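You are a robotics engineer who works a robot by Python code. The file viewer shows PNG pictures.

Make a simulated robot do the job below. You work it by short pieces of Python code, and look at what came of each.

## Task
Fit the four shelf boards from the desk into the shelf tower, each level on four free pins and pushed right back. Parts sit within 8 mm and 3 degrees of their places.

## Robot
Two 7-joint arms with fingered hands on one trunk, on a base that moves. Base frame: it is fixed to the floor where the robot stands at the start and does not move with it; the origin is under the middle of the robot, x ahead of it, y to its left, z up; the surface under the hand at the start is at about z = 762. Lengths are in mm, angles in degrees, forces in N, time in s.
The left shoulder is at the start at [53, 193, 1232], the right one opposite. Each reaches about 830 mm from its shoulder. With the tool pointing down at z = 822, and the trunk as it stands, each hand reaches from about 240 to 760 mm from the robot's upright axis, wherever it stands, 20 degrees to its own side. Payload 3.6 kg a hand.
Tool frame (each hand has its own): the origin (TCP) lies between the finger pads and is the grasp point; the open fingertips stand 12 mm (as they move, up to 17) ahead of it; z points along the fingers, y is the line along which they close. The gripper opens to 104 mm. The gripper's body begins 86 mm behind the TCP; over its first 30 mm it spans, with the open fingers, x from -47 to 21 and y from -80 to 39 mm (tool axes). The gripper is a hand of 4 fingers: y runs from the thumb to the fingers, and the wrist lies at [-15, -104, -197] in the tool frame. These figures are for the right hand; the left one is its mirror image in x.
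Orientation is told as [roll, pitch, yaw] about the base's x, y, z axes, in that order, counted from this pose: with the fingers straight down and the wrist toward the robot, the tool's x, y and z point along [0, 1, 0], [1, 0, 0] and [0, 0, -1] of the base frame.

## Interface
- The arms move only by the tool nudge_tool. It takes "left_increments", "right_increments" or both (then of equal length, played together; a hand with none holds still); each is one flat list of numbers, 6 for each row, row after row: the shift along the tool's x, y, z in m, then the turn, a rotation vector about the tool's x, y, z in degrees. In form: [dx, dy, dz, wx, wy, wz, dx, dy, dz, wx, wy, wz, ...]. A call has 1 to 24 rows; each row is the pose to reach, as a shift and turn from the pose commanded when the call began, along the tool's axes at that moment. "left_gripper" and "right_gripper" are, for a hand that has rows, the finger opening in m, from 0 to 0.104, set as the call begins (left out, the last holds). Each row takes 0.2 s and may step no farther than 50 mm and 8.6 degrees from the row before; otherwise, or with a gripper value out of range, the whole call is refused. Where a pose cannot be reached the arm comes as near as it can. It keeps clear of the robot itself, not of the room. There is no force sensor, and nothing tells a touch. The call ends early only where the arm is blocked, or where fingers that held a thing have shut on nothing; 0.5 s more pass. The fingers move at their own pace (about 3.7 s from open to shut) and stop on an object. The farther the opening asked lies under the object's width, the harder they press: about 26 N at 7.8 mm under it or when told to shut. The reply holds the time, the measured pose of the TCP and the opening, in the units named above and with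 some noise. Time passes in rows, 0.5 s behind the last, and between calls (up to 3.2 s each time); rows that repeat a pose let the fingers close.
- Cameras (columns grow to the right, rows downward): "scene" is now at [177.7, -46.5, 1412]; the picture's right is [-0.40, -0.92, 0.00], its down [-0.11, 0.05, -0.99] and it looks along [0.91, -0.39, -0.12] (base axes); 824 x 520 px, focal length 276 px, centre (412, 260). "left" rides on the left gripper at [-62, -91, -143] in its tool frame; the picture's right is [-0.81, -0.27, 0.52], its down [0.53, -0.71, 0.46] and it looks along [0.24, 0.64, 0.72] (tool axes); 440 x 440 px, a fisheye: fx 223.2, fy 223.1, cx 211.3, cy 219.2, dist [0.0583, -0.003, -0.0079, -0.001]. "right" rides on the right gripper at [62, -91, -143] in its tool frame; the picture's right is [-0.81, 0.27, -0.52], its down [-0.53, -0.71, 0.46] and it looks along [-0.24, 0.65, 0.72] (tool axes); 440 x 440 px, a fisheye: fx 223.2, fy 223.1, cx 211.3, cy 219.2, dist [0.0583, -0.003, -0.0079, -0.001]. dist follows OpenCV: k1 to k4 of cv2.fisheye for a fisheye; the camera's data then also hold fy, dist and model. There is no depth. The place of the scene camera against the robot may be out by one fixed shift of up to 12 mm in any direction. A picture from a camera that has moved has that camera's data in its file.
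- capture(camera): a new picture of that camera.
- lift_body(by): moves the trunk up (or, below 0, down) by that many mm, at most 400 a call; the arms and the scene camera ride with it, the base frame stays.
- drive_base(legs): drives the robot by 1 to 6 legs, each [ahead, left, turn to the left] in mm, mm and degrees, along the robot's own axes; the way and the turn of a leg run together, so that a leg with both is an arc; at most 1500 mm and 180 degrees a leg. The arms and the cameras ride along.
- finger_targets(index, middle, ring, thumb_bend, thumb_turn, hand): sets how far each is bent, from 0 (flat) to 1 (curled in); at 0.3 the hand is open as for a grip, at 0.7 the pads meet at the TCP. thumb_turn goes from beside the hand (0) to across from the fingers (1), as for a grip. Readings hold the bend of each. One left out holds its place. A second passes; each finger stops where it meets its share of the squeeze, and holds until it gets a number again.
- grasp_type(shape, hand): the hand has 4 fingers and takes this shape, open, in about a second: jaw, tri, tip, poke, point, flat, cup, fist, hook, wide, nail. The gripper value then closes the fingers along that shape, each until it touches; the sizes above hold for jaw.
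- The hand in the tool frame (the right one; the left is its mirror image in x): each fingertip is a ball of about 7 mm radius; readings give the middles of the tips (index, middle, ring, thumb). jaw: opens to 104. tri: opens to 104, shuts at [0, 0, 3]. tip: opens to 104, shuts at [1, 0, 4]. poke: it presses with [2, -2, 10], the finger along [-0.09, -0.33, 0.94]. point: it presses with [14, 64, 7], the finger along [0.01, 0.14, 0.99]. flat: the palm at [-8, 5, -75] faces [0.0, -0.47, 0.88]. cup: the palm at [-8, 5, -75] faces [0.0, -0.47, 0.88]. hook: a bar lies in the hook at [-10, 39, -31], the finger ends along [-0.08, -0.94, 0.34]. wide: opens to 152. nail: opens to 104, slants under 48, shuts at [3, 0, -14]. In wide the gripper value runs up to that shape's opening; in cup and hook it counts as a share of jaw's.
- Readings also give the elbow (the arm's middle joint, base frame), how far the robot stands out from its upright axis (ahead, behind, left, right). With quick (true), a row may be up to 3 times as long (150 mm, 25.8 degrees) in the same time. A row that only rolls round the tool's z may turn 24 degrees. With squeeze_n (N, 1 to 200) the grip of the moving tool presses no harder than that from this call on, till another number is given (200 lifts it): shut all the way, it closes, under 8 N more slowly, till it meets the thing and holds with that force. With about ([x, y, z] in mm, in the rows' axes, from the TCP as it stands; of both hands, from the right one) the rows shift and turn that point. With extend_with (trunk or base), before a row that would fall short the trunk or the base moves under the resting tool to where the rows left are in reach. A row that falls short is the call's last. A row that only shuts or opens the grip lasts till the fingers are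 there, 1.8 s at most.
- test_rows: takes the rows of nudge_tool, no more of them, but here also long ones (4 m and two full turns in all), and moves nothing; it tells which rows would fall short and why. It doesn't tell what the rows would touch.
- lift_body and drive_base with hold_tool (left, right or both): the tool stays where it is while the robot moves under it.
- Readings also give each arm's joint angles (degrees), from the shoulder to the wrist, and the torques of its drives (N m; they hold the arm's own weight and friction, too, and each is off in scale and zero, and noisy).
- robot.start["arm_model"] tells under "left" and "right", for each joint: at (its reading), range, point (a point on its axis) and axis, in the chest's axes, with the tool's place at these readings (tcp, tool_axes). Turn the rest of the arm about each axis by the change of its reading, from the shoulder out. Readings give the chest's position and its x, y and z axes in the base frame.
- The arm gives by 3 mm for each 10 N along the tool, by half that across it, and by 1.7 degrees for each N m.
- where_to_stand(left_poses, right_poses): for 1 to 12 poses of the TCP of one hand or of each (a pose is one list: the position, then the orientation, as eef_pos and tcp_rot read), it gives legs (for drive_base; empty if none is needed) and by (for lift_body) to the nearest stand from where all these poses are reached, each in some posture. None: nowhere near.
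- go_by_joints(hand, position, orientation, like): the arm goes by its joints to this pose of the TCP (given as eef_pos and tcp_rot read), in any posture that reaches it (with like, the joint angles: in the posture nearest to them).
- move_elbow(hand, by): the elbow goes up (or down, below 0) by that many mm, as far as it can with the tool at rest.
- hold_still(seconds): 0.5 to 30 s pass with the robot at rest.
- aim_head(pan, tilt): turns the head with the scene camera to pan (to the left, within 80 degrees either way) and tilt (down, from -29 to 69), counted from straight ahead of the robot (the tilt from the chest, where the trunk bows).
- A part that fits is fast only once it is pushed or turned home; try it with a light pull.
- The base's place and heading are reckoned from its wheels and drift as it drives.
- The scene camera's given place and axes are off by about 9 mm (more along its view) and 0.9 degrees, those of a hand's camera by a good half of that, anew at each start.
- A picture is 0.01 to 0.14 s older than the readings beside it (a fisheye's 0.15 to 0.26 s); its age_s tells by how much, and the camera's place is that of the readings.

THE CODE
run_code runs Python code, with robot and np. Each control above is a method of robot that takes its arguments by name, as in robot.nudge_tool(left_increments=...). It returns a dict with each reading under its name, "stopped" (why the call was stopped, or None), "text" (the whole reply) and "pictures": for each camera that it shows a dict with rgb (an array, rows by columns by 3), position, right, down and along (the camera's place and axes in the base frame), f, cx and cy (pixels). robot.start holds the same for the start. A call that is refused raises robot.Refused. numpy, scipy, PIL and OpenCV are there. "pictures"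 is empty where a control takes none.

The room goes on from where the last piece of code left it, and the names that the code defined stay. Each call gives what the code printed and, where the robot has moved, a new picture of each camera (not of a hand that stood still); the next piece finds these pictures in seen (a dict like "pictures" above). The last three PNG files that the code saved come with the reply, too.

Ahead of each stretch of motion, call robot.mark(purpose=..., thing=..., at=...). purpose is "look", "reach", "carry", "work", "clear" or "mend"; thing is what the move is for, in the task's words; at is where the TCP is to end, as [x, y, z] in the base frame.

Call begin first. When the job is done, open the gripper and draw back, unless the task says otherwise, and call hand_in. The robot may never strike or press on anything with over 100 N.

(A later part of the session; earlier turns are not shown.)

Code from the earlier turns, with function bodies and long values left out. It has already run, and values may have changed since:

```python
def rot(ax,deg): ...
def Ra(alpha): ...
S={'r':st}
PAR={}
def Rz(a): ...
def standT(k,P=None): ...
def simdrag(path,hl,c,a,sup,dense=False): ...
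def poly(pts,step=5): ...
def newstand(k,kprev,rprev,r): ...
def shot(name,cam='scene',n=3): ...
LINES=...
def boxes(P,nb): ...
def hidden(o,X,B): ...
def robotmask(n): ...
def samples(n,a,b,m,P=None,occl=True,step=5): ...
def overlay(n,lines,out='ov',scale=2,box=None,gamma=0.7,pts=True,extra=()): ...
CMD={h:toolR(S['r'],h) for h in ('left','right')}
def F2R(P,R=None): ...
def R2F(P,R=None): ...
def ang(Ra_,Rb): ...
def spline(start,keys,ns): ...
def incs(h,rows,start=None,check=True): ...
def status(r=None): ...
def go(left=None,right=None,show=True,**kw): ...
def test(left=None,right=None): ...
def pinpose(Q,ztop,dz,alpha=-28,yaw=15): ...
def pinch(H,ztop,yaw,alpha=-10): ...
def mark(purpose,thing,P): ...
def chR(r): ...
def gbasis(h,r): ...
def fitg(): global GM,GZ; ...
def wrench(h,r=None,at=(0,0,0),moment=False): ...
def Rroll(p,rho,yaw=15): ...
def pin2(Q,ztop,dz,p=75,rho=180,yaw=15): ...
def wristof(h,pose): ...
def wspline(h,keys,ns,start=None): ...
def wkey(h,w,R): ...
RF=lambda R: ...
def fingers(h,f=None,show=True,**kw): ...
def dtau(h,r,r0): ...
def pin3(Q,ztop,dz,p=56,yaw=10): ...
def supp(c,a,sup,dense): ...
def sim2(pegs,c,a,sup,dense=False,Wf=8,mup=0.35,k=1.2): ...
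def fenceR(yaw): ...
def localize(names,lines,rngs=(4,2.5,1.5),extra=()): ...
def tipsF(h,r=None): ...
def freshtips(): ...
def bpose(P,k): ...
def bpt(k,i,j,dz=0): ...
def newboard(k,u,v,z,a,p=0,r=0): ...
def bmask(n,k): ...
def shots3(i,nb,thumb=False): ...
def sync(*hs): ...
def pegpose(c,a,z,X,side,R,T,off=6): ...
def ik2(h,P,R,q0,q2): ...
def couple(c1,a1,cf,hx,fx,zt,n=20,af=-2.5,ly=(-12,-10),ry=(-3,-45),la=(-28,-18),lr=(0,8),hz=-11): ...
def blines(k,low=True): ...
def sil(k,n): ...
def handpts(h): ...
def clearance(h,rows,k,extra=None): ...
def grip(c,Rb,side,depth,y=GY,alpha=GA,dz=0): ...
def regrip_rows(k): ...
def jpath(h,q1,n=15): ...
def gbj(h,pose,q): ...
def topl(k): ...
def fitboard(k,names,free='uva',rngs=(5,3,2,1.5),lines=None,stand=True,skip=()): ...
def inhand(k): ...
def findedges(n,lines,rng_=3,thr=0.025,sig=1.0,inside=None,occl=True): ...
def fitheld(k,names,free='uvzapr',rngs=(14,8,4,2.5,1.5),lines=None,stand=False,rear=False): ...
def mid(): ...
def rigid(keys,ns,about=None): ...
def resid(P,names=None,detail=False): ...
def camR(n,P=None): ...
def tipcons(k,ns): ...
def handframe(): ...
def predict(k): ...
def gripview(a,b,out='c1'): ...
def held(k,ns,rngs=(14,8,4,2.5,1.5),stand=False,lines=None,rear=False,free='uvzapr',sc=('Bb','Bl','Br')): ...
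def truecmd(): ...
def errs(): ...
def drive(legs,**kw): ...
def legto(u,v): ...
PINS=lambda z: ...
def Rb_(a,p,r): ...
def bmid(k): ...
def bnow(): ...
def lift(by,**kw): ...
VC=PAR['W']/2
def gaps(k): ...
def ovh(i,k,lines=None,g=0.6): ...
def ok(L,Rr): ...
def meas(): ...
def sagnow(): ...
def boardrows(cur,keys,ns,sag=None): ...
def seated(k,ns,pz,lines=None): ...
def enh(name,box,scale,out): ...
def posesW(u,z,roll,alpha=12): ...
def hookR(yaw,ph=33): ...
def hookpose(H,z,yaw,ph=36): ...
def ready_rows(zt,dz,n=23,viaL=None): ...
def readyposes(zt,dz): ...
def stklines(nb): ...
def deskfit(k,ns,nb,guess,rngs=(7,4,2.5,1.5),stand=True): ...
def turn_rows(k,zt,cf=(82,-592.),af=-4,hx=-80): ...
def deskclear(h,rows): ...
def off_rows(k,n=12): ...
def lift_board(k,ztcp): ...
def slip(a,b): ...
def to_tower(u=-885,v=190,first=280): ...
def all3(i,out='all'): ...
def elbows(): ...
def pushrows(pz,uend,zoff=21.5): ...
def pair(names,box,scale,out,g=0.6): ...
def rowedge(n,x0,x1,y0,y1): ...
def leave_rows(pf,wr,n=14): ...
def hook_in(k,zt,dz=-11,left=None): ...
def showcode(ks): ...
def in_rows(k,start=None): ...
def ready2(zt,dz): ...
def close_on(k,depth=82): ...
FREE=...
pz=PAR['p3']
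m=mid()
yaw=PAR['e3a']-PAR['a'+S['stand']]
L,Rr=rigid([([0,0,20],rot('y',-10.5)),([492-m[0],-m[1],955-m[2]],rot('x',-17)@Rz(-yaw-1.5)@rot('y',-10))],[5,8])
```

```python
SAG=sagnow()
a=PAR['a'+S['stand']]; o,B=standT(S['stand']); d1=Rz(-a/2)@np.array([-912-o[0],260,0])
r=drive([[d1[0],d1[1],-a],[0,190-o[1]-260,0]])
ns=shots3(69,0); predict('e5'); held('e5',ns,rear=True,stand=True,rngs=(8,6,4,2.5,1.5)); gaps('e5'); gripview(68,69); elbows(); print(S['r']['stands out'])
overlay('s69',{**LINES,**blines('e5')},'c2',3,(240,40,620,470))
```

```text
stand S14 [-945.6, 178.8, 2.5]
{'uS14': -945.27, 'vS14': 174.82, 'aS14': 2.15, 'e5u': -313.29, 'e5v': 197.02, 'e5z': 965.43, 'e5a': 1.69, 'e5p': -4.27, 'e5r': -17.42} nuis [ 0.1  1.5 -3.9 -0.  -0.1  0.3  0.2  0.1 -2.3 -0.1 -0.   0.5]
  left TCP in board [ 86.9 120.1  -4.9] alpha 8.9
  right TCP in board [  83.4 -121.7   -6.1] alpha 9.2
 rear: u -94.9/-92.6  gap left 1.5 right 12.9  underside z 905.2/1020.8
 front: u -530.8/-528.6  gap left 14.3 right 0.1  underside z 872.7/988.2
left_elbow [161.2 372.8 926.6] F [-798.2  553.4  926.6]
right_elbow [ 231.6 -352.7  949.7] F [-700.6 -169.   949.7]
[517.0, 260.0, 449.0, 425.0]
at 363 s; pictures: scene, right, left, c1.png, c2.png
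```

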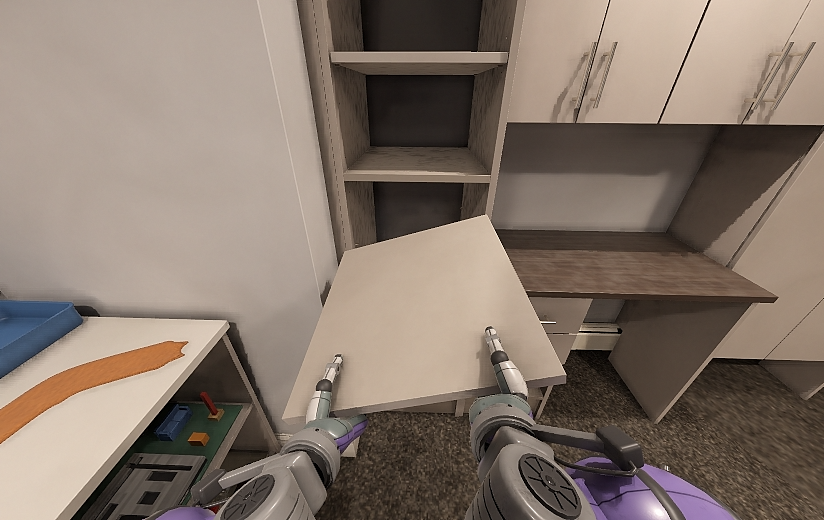

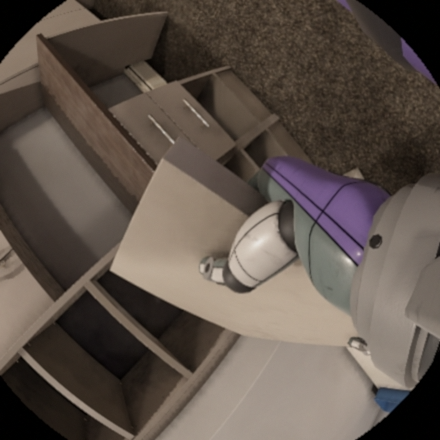

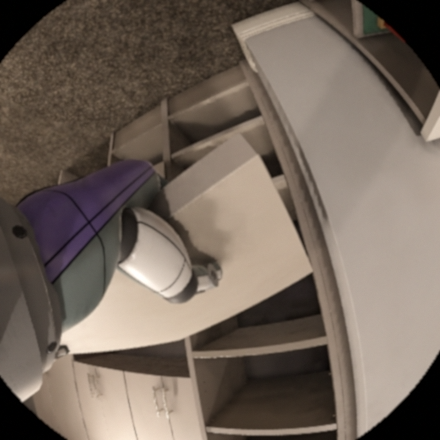

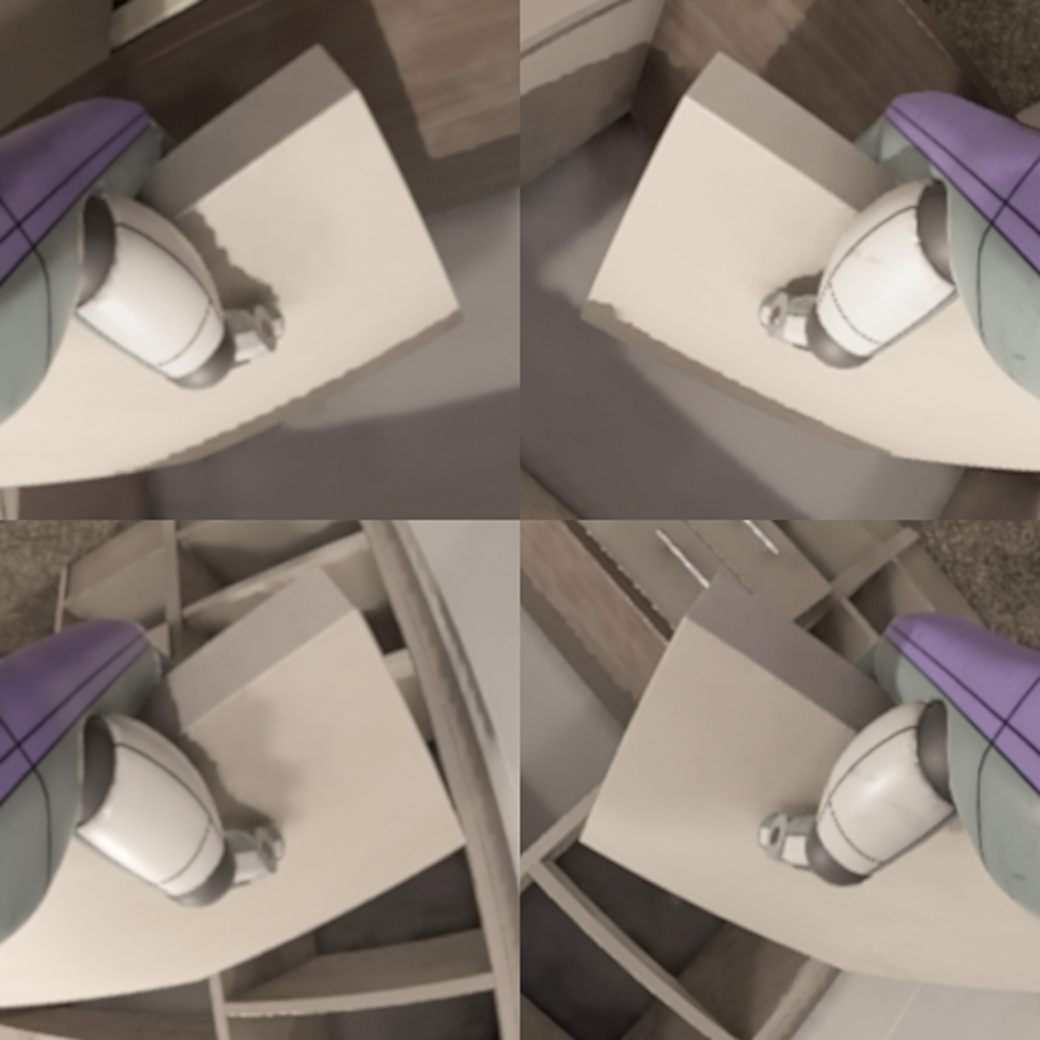

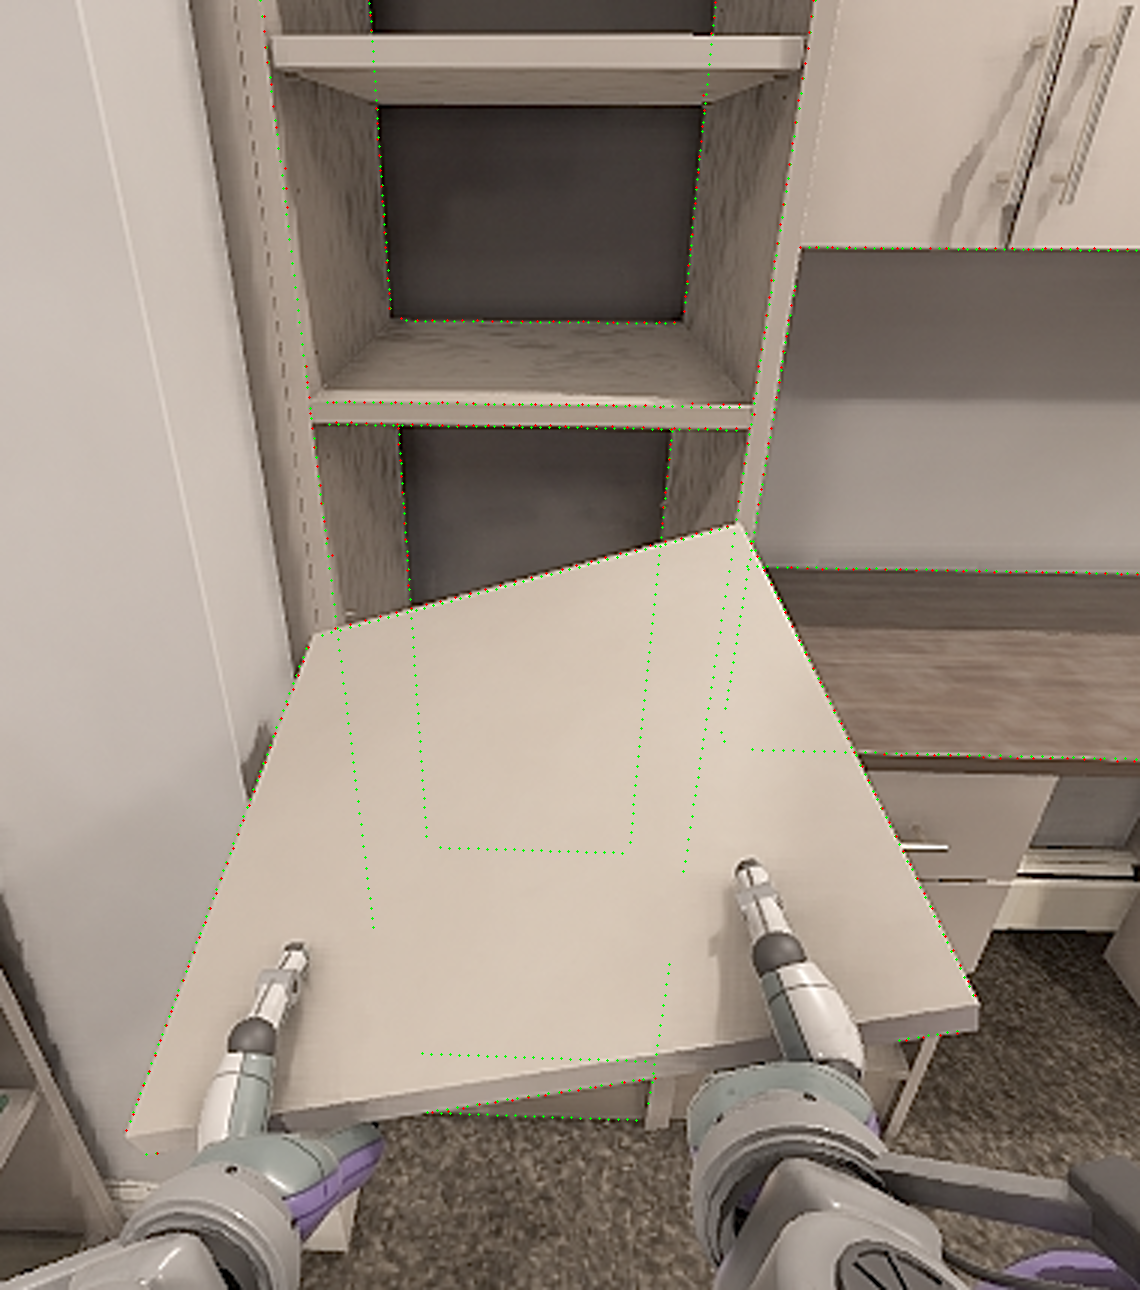

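```python
SG={h:(np.array([0,0,2.5]),SAG[h][1]) for h in SAG}
L,Rr=boardrows(bmid('e5'),[(-246,VC,pz+101,0,-1.8,-18.3)],[5],SG)
if ok(L,Rr):
    r=go(L,Rr)
    ns=shots3(70,0); predict('e6'); print({c:round(PAR['e6'+c],1) for c in 'uvzapr'}); held('e6',ns,rear=True,stand=True,rngs=(6,4,2.5,1.5)); gaps('e6'); ovh(70,'e6')
    overlay('s70',{**LINES,**blines('e6')},'c3',4,(270,150,590,440),extra=PINS('p3'))
```

```text
t 364.8 stopped: None base [-460.4, 281.6, -7.8] chest [-401.2, 275.5, 1175.2]
  l F [-377.6  307.2  946.5] err [ 1.  -1.6 -2.2] [ 0.5  2.5 -1. ] w 24.7 [0.61, 0.62, 0.61, 0.62, 1.0] 
      q [56.4, 38.4, -50.9, 125.4, -4.2, -65.9, -104.8] tau [18.26, 2.9, 10.94, 7.89, -3.92, 1.8, 0.05] 
      tips [[-6.9, 19.1, 2.5], [11.7, 18.4, 1.8], [27.5, 19.0, 0.8], [-1.5, -10.3, -0.1]]
  r F [-380.8   81.5 1021.9] err [ 2.3  0.8 -0.3] [-0.5  2.3 -0.8] w 22.6 [0.61, 0.61, 0.6, 0.63, 1.0] 
      q [71.1, 30.9, -59.1, 129.5, -9.6, -101.3, -132.2] tau [17.65, 0.2, 7.18, 9.02, -3.63, 1.56, 0.32] 
      tips [[5.0, 18.4, 4.1], [-11.4, 20.6, 3.0], [-27.9, 19.6, 0.9], [-0.7, -10.2, 1.0]]
{'u': -246.0, 'v': 199.4, 'z': 990.4, 'a': 0.7, 'p': -1.9, 'r': -19.1}
{'uS14': -946.13, 'vS14': 172.3, 'aS14': 2.29, 'e6u': -239.55, 'e6v': 197.73, 'e6z': 990.53, 'e6a': 0.42, 'e6p': -1.57, 'e6r': -18.84} nuis [ 1.   1.6 -3.   0.  -0.1  0.3  2.7  0.2 -1.6 -0.   0.2  0.2]
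  left TCP in board [ 79.9 119.   -5. ] alpha 9.3
  right TCP in board [  79.5 -120.7   -5.7] alpha 9.6
 rear: u -20.0/-20.8  gap left 7.2 right 9.8  underside z 915.4/1040.4
 front: u -457.2/-458.0  gap left 10.3 right 6.6  underside z 903.5/1028.4
at 365 s; pictures: scene, right, left, c1.png, c2.png, c3.png
```

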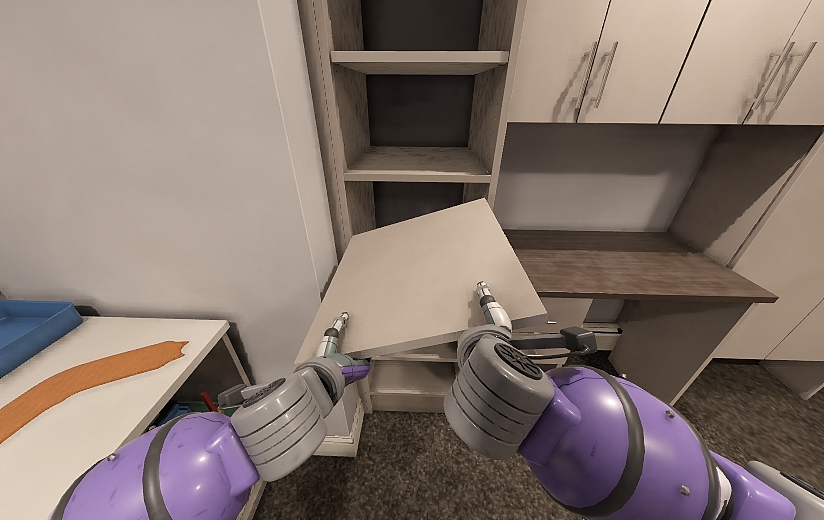

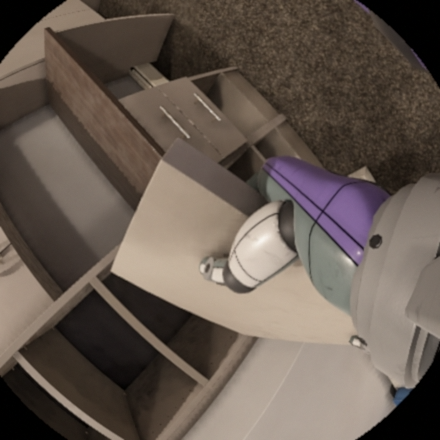

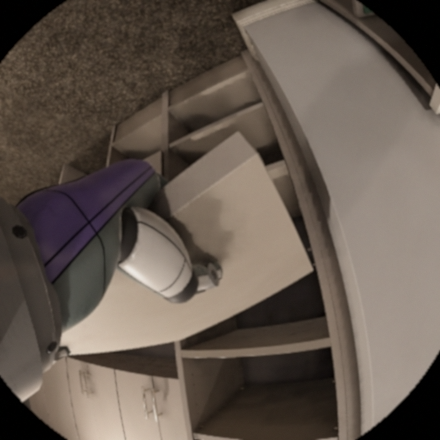

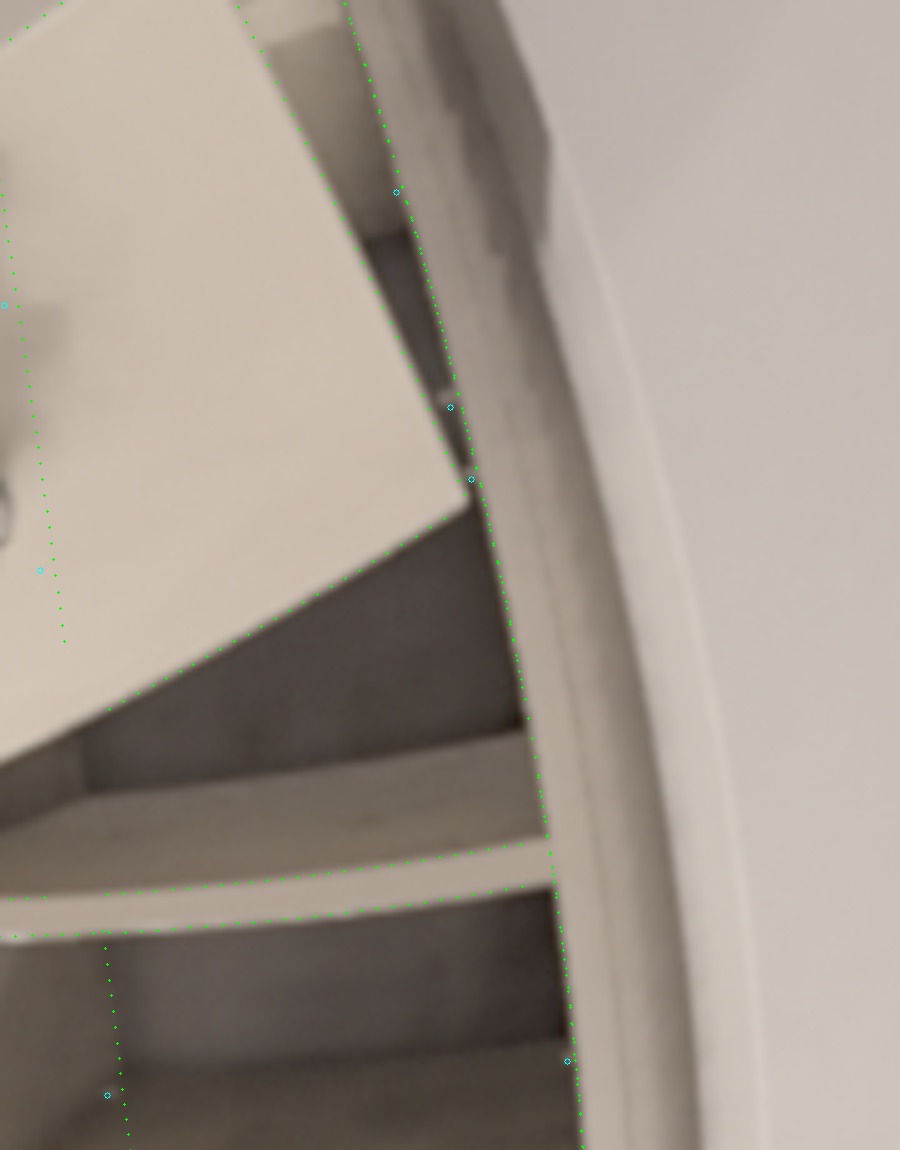

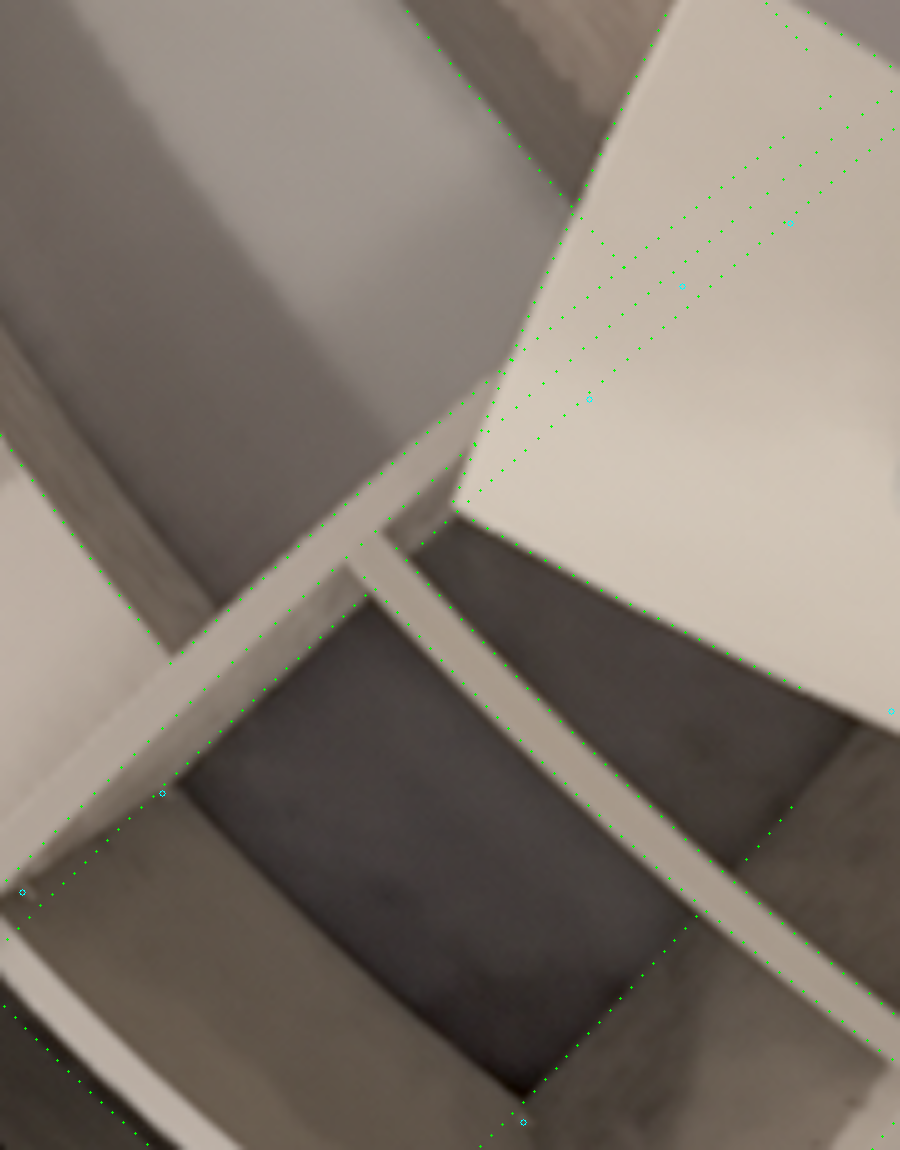

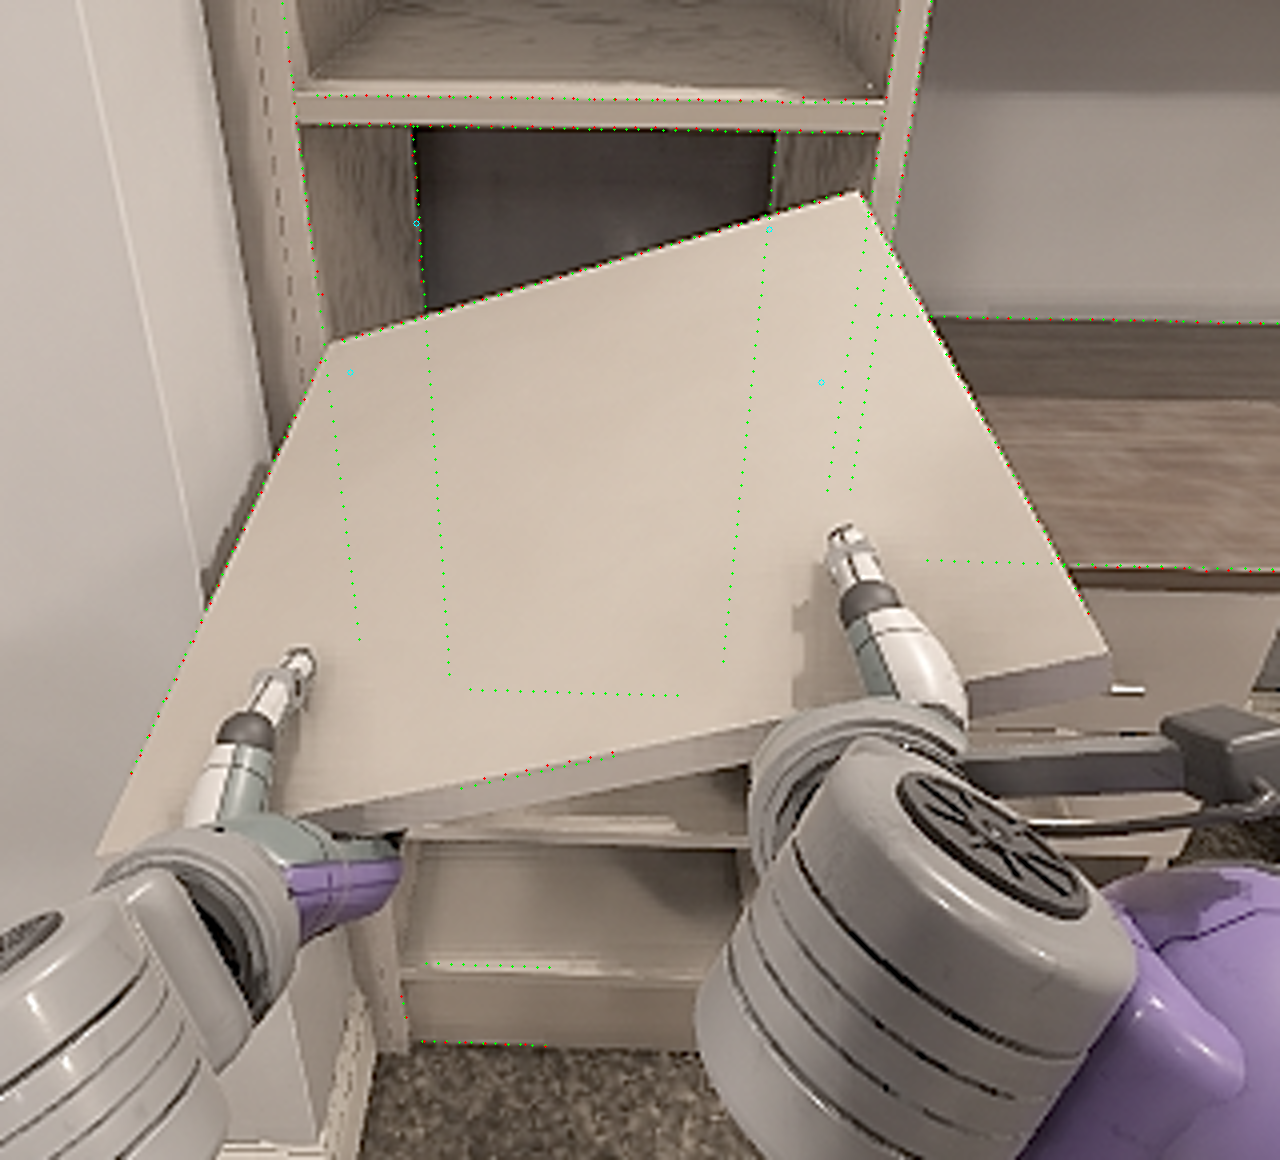

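```python
cur=bmid('e6'); print(cur[0])
L,Rr=boardrows(cur,[(-200,VC,pz+102,0,-1.7,-18.7),(-22,VC,pz+103,0,-1.7,-18.5)],[2,6])
if ok(L,Rr):
    r=go(L,Rr)
    ns=shots3(71,0); predict('e7'); held('e7',ns,stand=True,rear=True,rngs=(5,3,2,1.5)); gaps('e7'); ovh(71,'e7')
```

```text
[-239.3  194.6  981.2]
t 366.8 stopped: None base [-460.4, 281.6, -7.8] chest [-399.9, 273.7, 1176.2]
  l F [-162.9  306.2  943.5] err [-1.3 -2.8 -5.6] [ 0.5  2.7 -0.8] w 24.7 [0.61, 0.62, 0.61, 0.62, 1.0] 
      q [82.7, 20.3, -55.7, 69.9, 12.2, -39.0, -116.7] tau [28.03, 0.7, 10.01, 8.25, -2.36, 2.89, -0.04] 
      tips [[-8.0, 19.4, 3.3], [11.7, 18.4, 1.8], [27.5, 19.0, 0.8], [-1.5, -10.3, -0.1]]
  r F [-166.3   79.4 1017. ] err [ 1.1 -1.1 -4.2] [-0.7  2.5 -0.5] w 22.7 [0.61, 0.61, 0.6, 0.63, 1.0] 
      q [87.8, 18.0, -56.4, 76.9, -0.9, -67.3, -136.7] tau [25.18, -1.09, 7.0, 10.58, -3.04, 2.15, 0.31] 
      tips [[5.0, 18.4, 4.1], [-11.4, 20.6, 3.0], [-27.9, 19.6, 0.9], [0.8, -10.4, 1.3]]
{'uS14': -945.41, 'vS14': 172.35, 'aS14': 2.27, 'e7u': -22.76, 'e7v': 198.1, 'e7z': 985.96, 'e7a': 0.22, 'e7p': -1.78, 'e7r': -18.51} nuis [ 1.3  2.1 -5.3 -0.1 -0.2  0.3  3.   0.5 -1.9  0.  -0.1  0. ]
  left TCP in board [ 79.6 118.7  -6.1] alpha 9.0
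  right TCP in board [  79.4 -122.3   -5.7] alpha 9.4
 rear: u 197.6/195.2  gap left 7.2 right 9.2  underside z 912.7/1035.5
 front: u -239.5/-241.9  gap left 8.9 right 7.5  underside z 899.1/1021.9
at 367 s; pictures: scene, right, left, c1.png, c2.png
```

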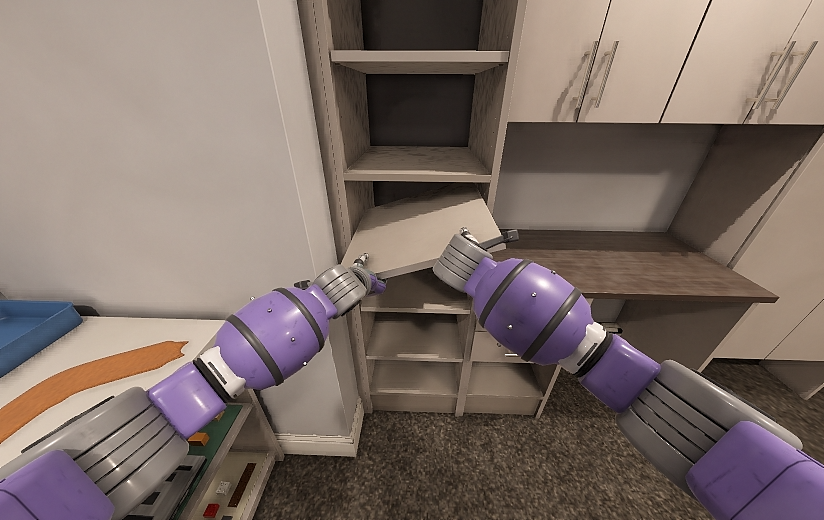

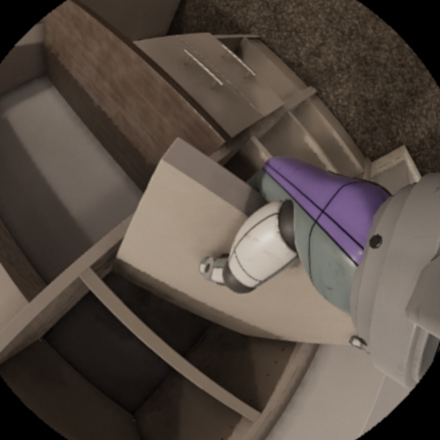

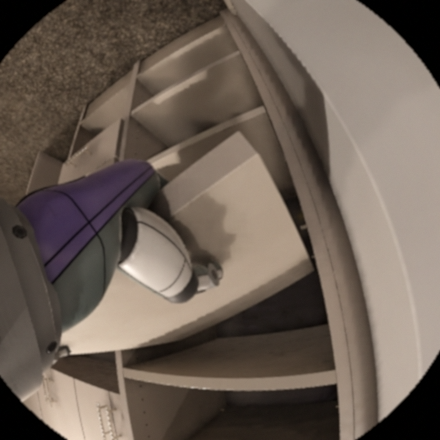

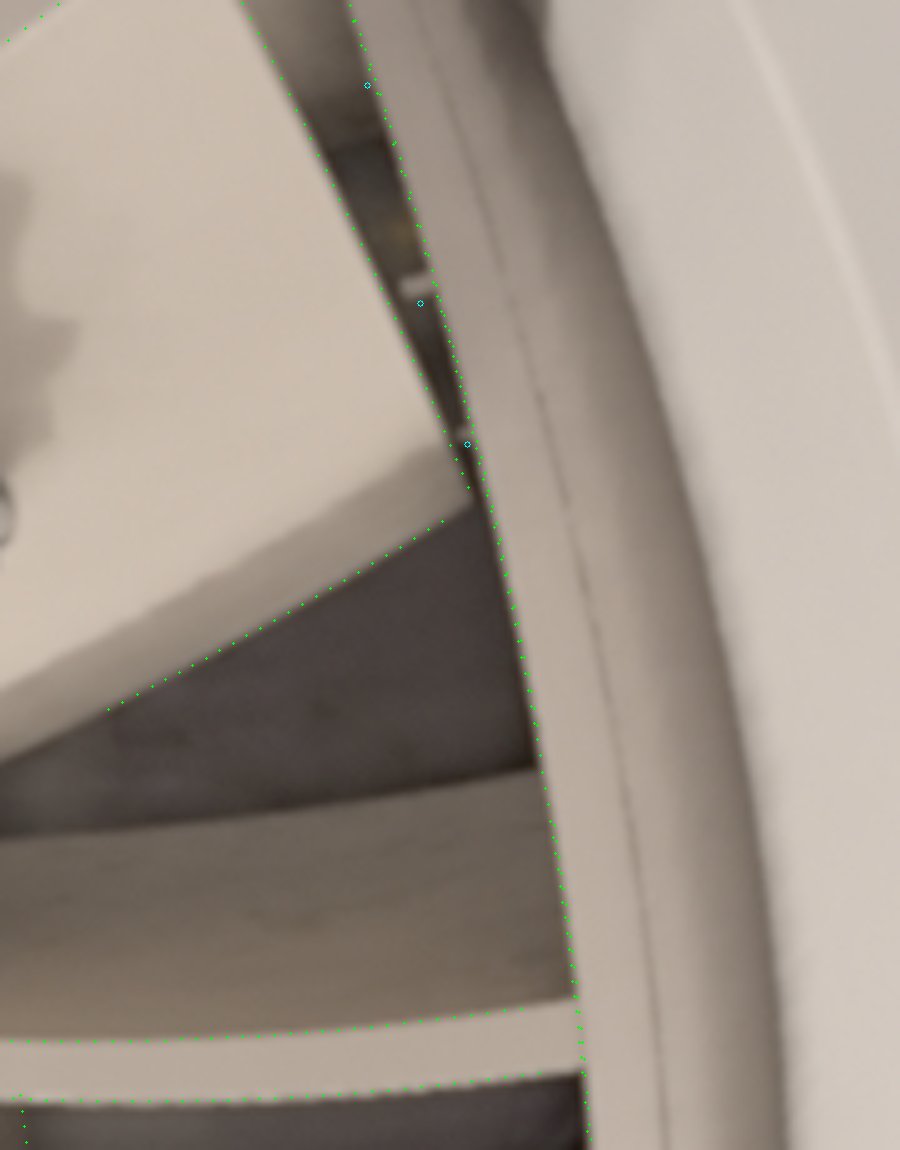

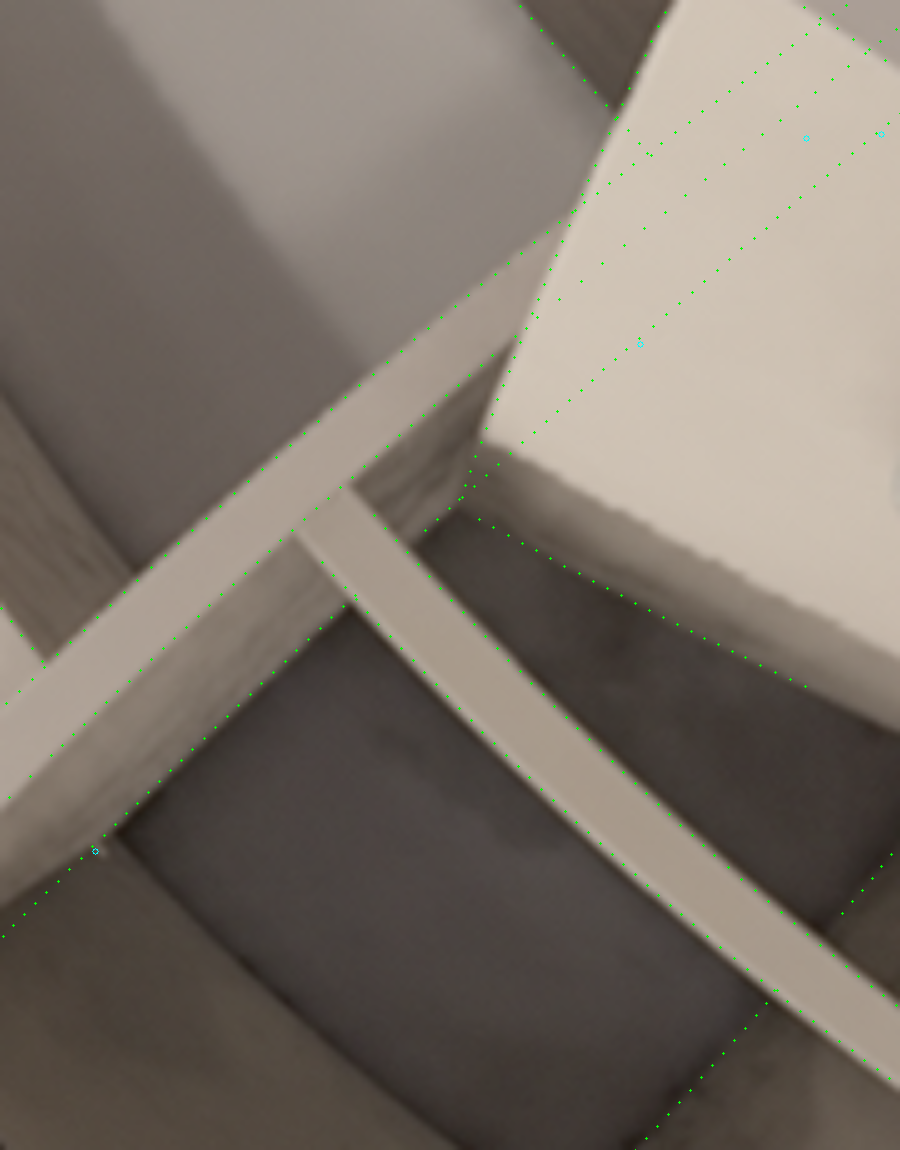

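```python
SAG=sagnow()
r=drive([[250,14,-2.2]],hold_tool='both'); status(); elbows()
ns=shots3(72,0); predict('e8'); held('e8',ns,stand=True,rear=True,rngs=(5,3,2,1.5)); gaps('e8'); ovh(72,'e8')
```

```text
stand S15 [-696.8, 194.3, -0.3]
t 372.5 stopped: None base [-211.8, 259.7, -10.4] chest [-156.0, 247.8, 1174.3]
  l F [-165.3  305.3  944. ] err [ 2.2 -0.8 -1.1] [-0.   0.1  0. ] w 24.4 [0.61, 0.62, 0.61, 0.62, 1.0] 
      q [51.7, 40.0, -51.7, 132.4, -9.2, -70.7, -102.9] tau [15.82, 2.67, 10.1, 8.22, -3.9, 1.92, 0.08] 
      tips [[-9.0, 18.4, 3.1], [9.0, 18.7, 1.6], [27.5, 19.0, 0.8], [-1.5, -9.2, 1.1]]
  r F [-171.3   80.1 1018.9] err [ 1.   0.2 -0.6] [-0.   0.1  0.1] w 22.7 [0.61, 0.61, 0.6, 0.63, 1.0] 
      q [69.3, 32.6, -61.4, 135.8, -11.3, -104.0, -131.1] tau [15.75, 0.61, 6.51, 9.8, -3.44, 1.94, 0.32] 
      tips [[5.0, 18.4, 4.1], [-11.4, 20.6, 3.0], [-27.9, 19.6, 0.9], [0.8, -10.4, 1.3]]
left_elbow [187.4 374.3 940.8] F [-507.2  567.5  940.8]
right_elbow [ 266.4 -344.7  965.2] F [-432.4 -151.9  965.2]
{'uS15': -696.45, 'vS15': 194.82, 'aS15': -0.41, 'e8u': -23.67, 'e8v': 197.2, 'e8z': 985.86, 'e8a': -0.01, 'e8p': -1.55, 'e8r': -18.53} nuis [ 0.5  1.4 -5.8  0.1  0.1  0.4  4.3 -0.2 -3.4  0.1  0.1  0.3]
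  left TCP in board [ 76.8 117.5  -6.9] alpha 9.1
  right TCP in board [  76.4 -122.2   -5.6] alpha 9.7
 rear: u 197.1/193.7  gap left 9.0 right 7.4  underside z 911.7/1034.6
 front: u -240.1/-243.5  gap left 8.9 right 7.5  underside z 899.8/1022.7
at 373 s; pictures: scene, right, left, c1.png, c2.png
```

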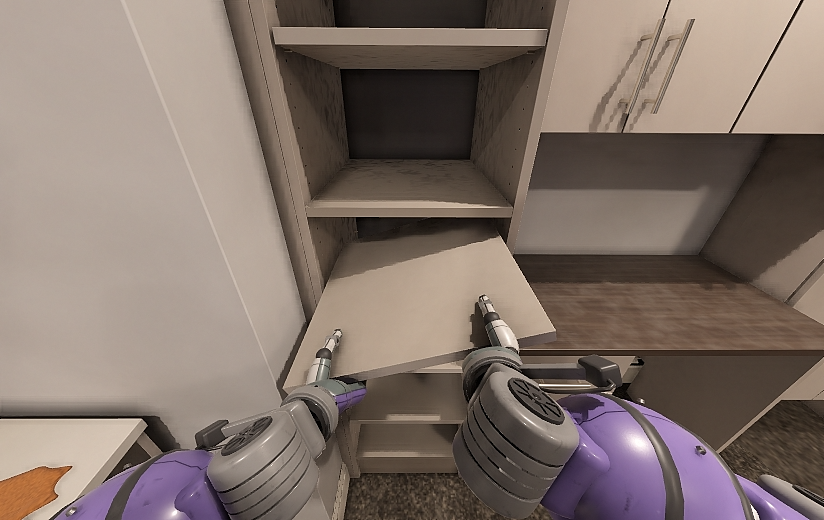

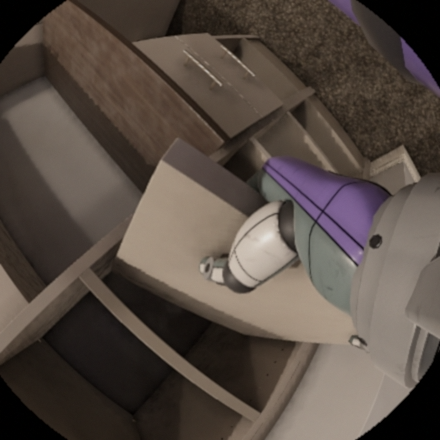

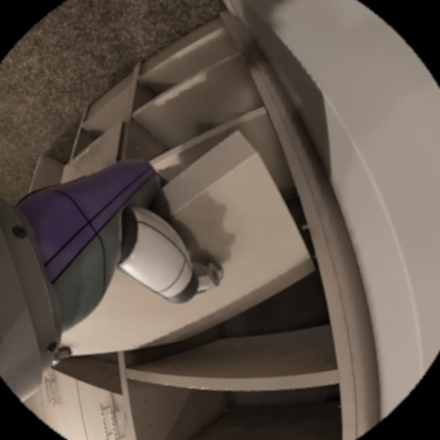

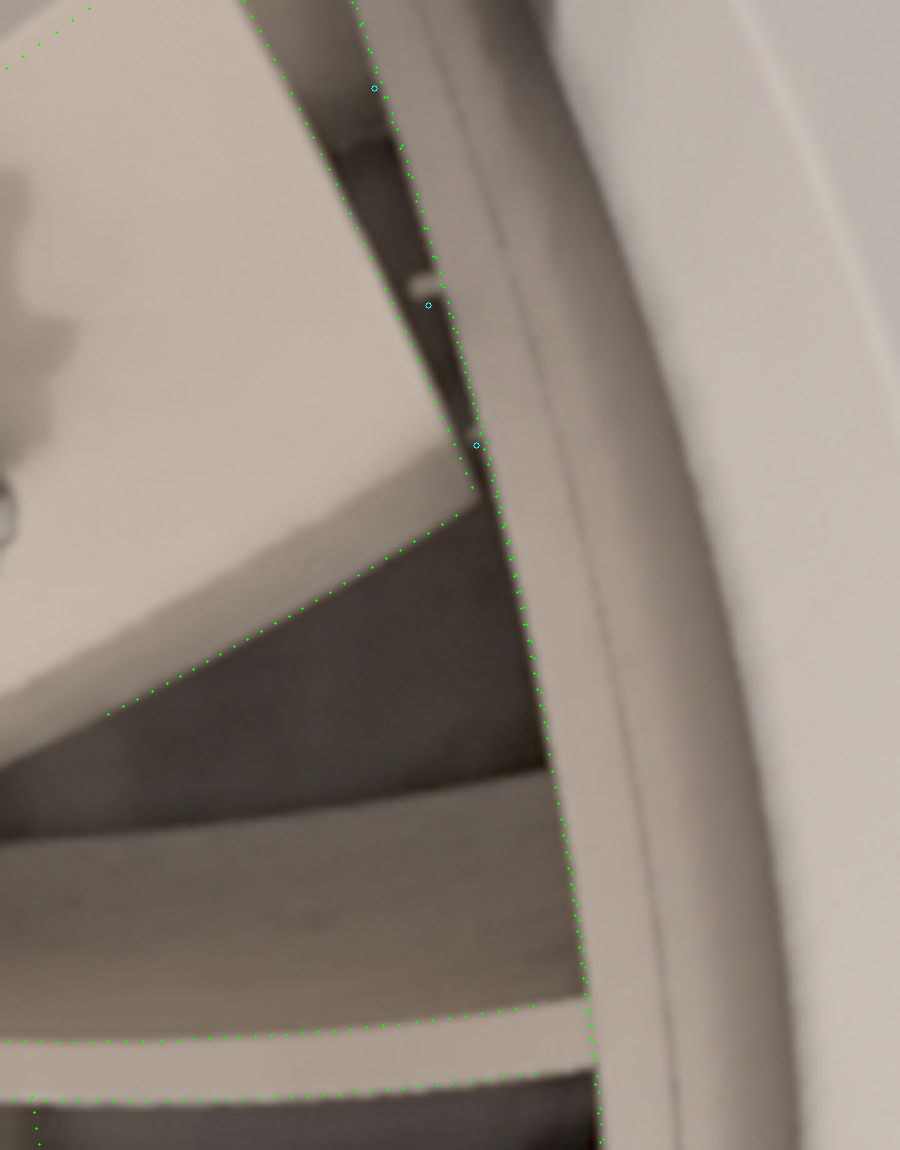

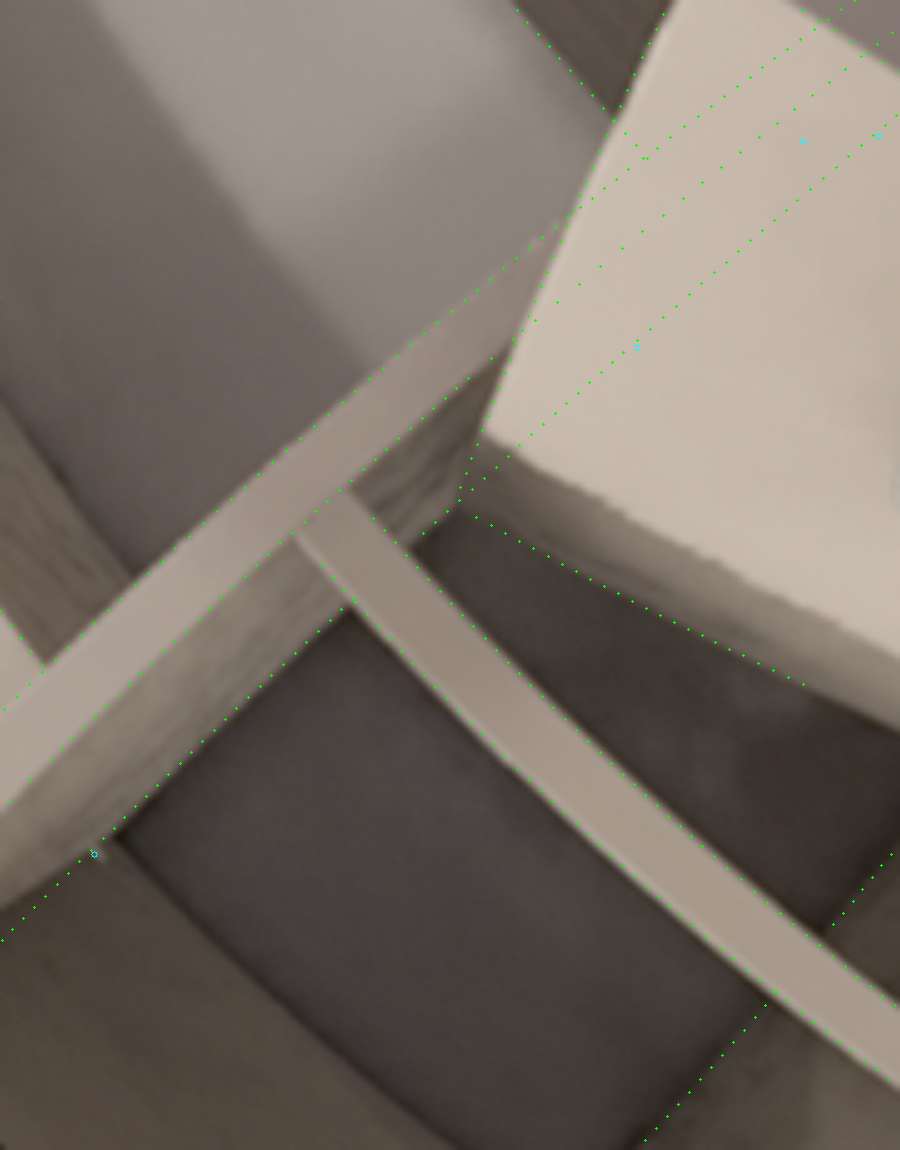

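```python
SG={h:(np.array([0,0,3.5]),SAG[h][1]) for h in SAG}
cur=bmid('e8'); print(cur[0])
L,Rr=boardrows(cur,[(cur[0][0]+13,VC,pz+98,0,-1.7,-18.5),(100,VC,pz+93,-0.2,-1.5,-17.8),(198,VC,pz+78,-0.2,-1,-15.3)],[1,4,4],sag=SG)
hp=handpts('right'); print([round(float(max((X[2]+r_ for X,r_ in zip(R2F(P,R)[0]+hp[:,:3]@R2F(P,R)[1].T,hp[:,3]) if X[0]+r_>-5),default=0))) for P,R in Rr])
if ok(L,Rr):
    go(L,Rr); elbows()
    ns=shots3(73,0); predict('e9'); PAR['e9u']-=3; held('e9',ns,stand=True,rear=True,rngs=(6,4,3,2,1.5)); gaps('e9')
    ln={**LINES,**blines('e9')}; overlay('l73',ln,'c1',5,(190,110,370,340),gamma=0.6,pts=False,extra=PINS('p3')); overlay('r73',ln,'c2',5,(80,100,260,330),gamma=0.6,pts=False,extra=PINS('p3'))
```

```text
[-23.4 194.1 976.5]
[0, 0, 0, 0, 0, 991, 1072, 1067, 1062]
t 374.8 stopped: None base [-211.7, 259.7, -10.4] chest [-155.2, 247.4, 1174.3]
  l F [ 55.3 308.9 931.6] err [ 0.9  0.6 -4.5] [ 0.5  2.7 -1. ] w 24.4 [0.61, 0.62, 0.61, 0.62, 1.0] 
      q [77.7, 24.7, -55.0, 80.5, 7.4, -45.5, -114.6] tau [26.98, 0.05, 10.34, 9.38, -2.69, 3.11, -0.09] 
      tips [[-9.0, 18.4, 3.1], [10.4, 19.3, 3.5], [27.5, 19.0, 0.8], [-2.2, -9.8, 0.5]]
  r F [ 51.6  79.9 994.1] err [ 2.2  1.7 -3.5] [-0.5  2.7 -0.2] w 22.8 [0.61, 0.61, 0.6, 0.63, 1.0] 
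      q [83.8, 20.6, -57.0, 83.7, -0.4, -67.4, -133.2] tau [23.62, -1.47, 7.21, 10.64, -2.85, 2.31, 0.21] 
      tips [[5.0, 18.4, 4.1], [-11.4, 20.6, 3.0], [-27.9, 19.6, 0.9], [0.8, -10.4, 1.3]]
left_elbow [306.1 299.1 987.9] F [-388.2  491.7  987.9]
right_elbow [ 331.1 -278.6 1008.2] F [-367.3  -86.2 1008.2]
{'uS15': -696.23, 'vS15': 194.53, 'aS15': -0.42, 'e9u': 195.45, 'e9v': 196.31, 'e9z': 968.68, 'e9a': -0.55, 'e9p': -1.03, 'e9r': -15.02} nuis [ 6.8  1.9 -1.7  0.1  0.1  0.1  1.8 -0.7 -1.9 -0.3 -0.   0.2]
  left TCP in board [ 83.8 118.4  -5.9] alpha 9.2
  right TCP in board [  78.4 -121.5   -5.7] alpha 9.7
 rear: u 417.1/411.7  gap left 8.5 right 2.2  underside z 903.5/1003.7
 front: u -20.2/-25.6  gap left 4.3 right 6.4  underside z 895.6/995.9
at 375 s; pictures: scene, right, left, c1.png, c2.png
```

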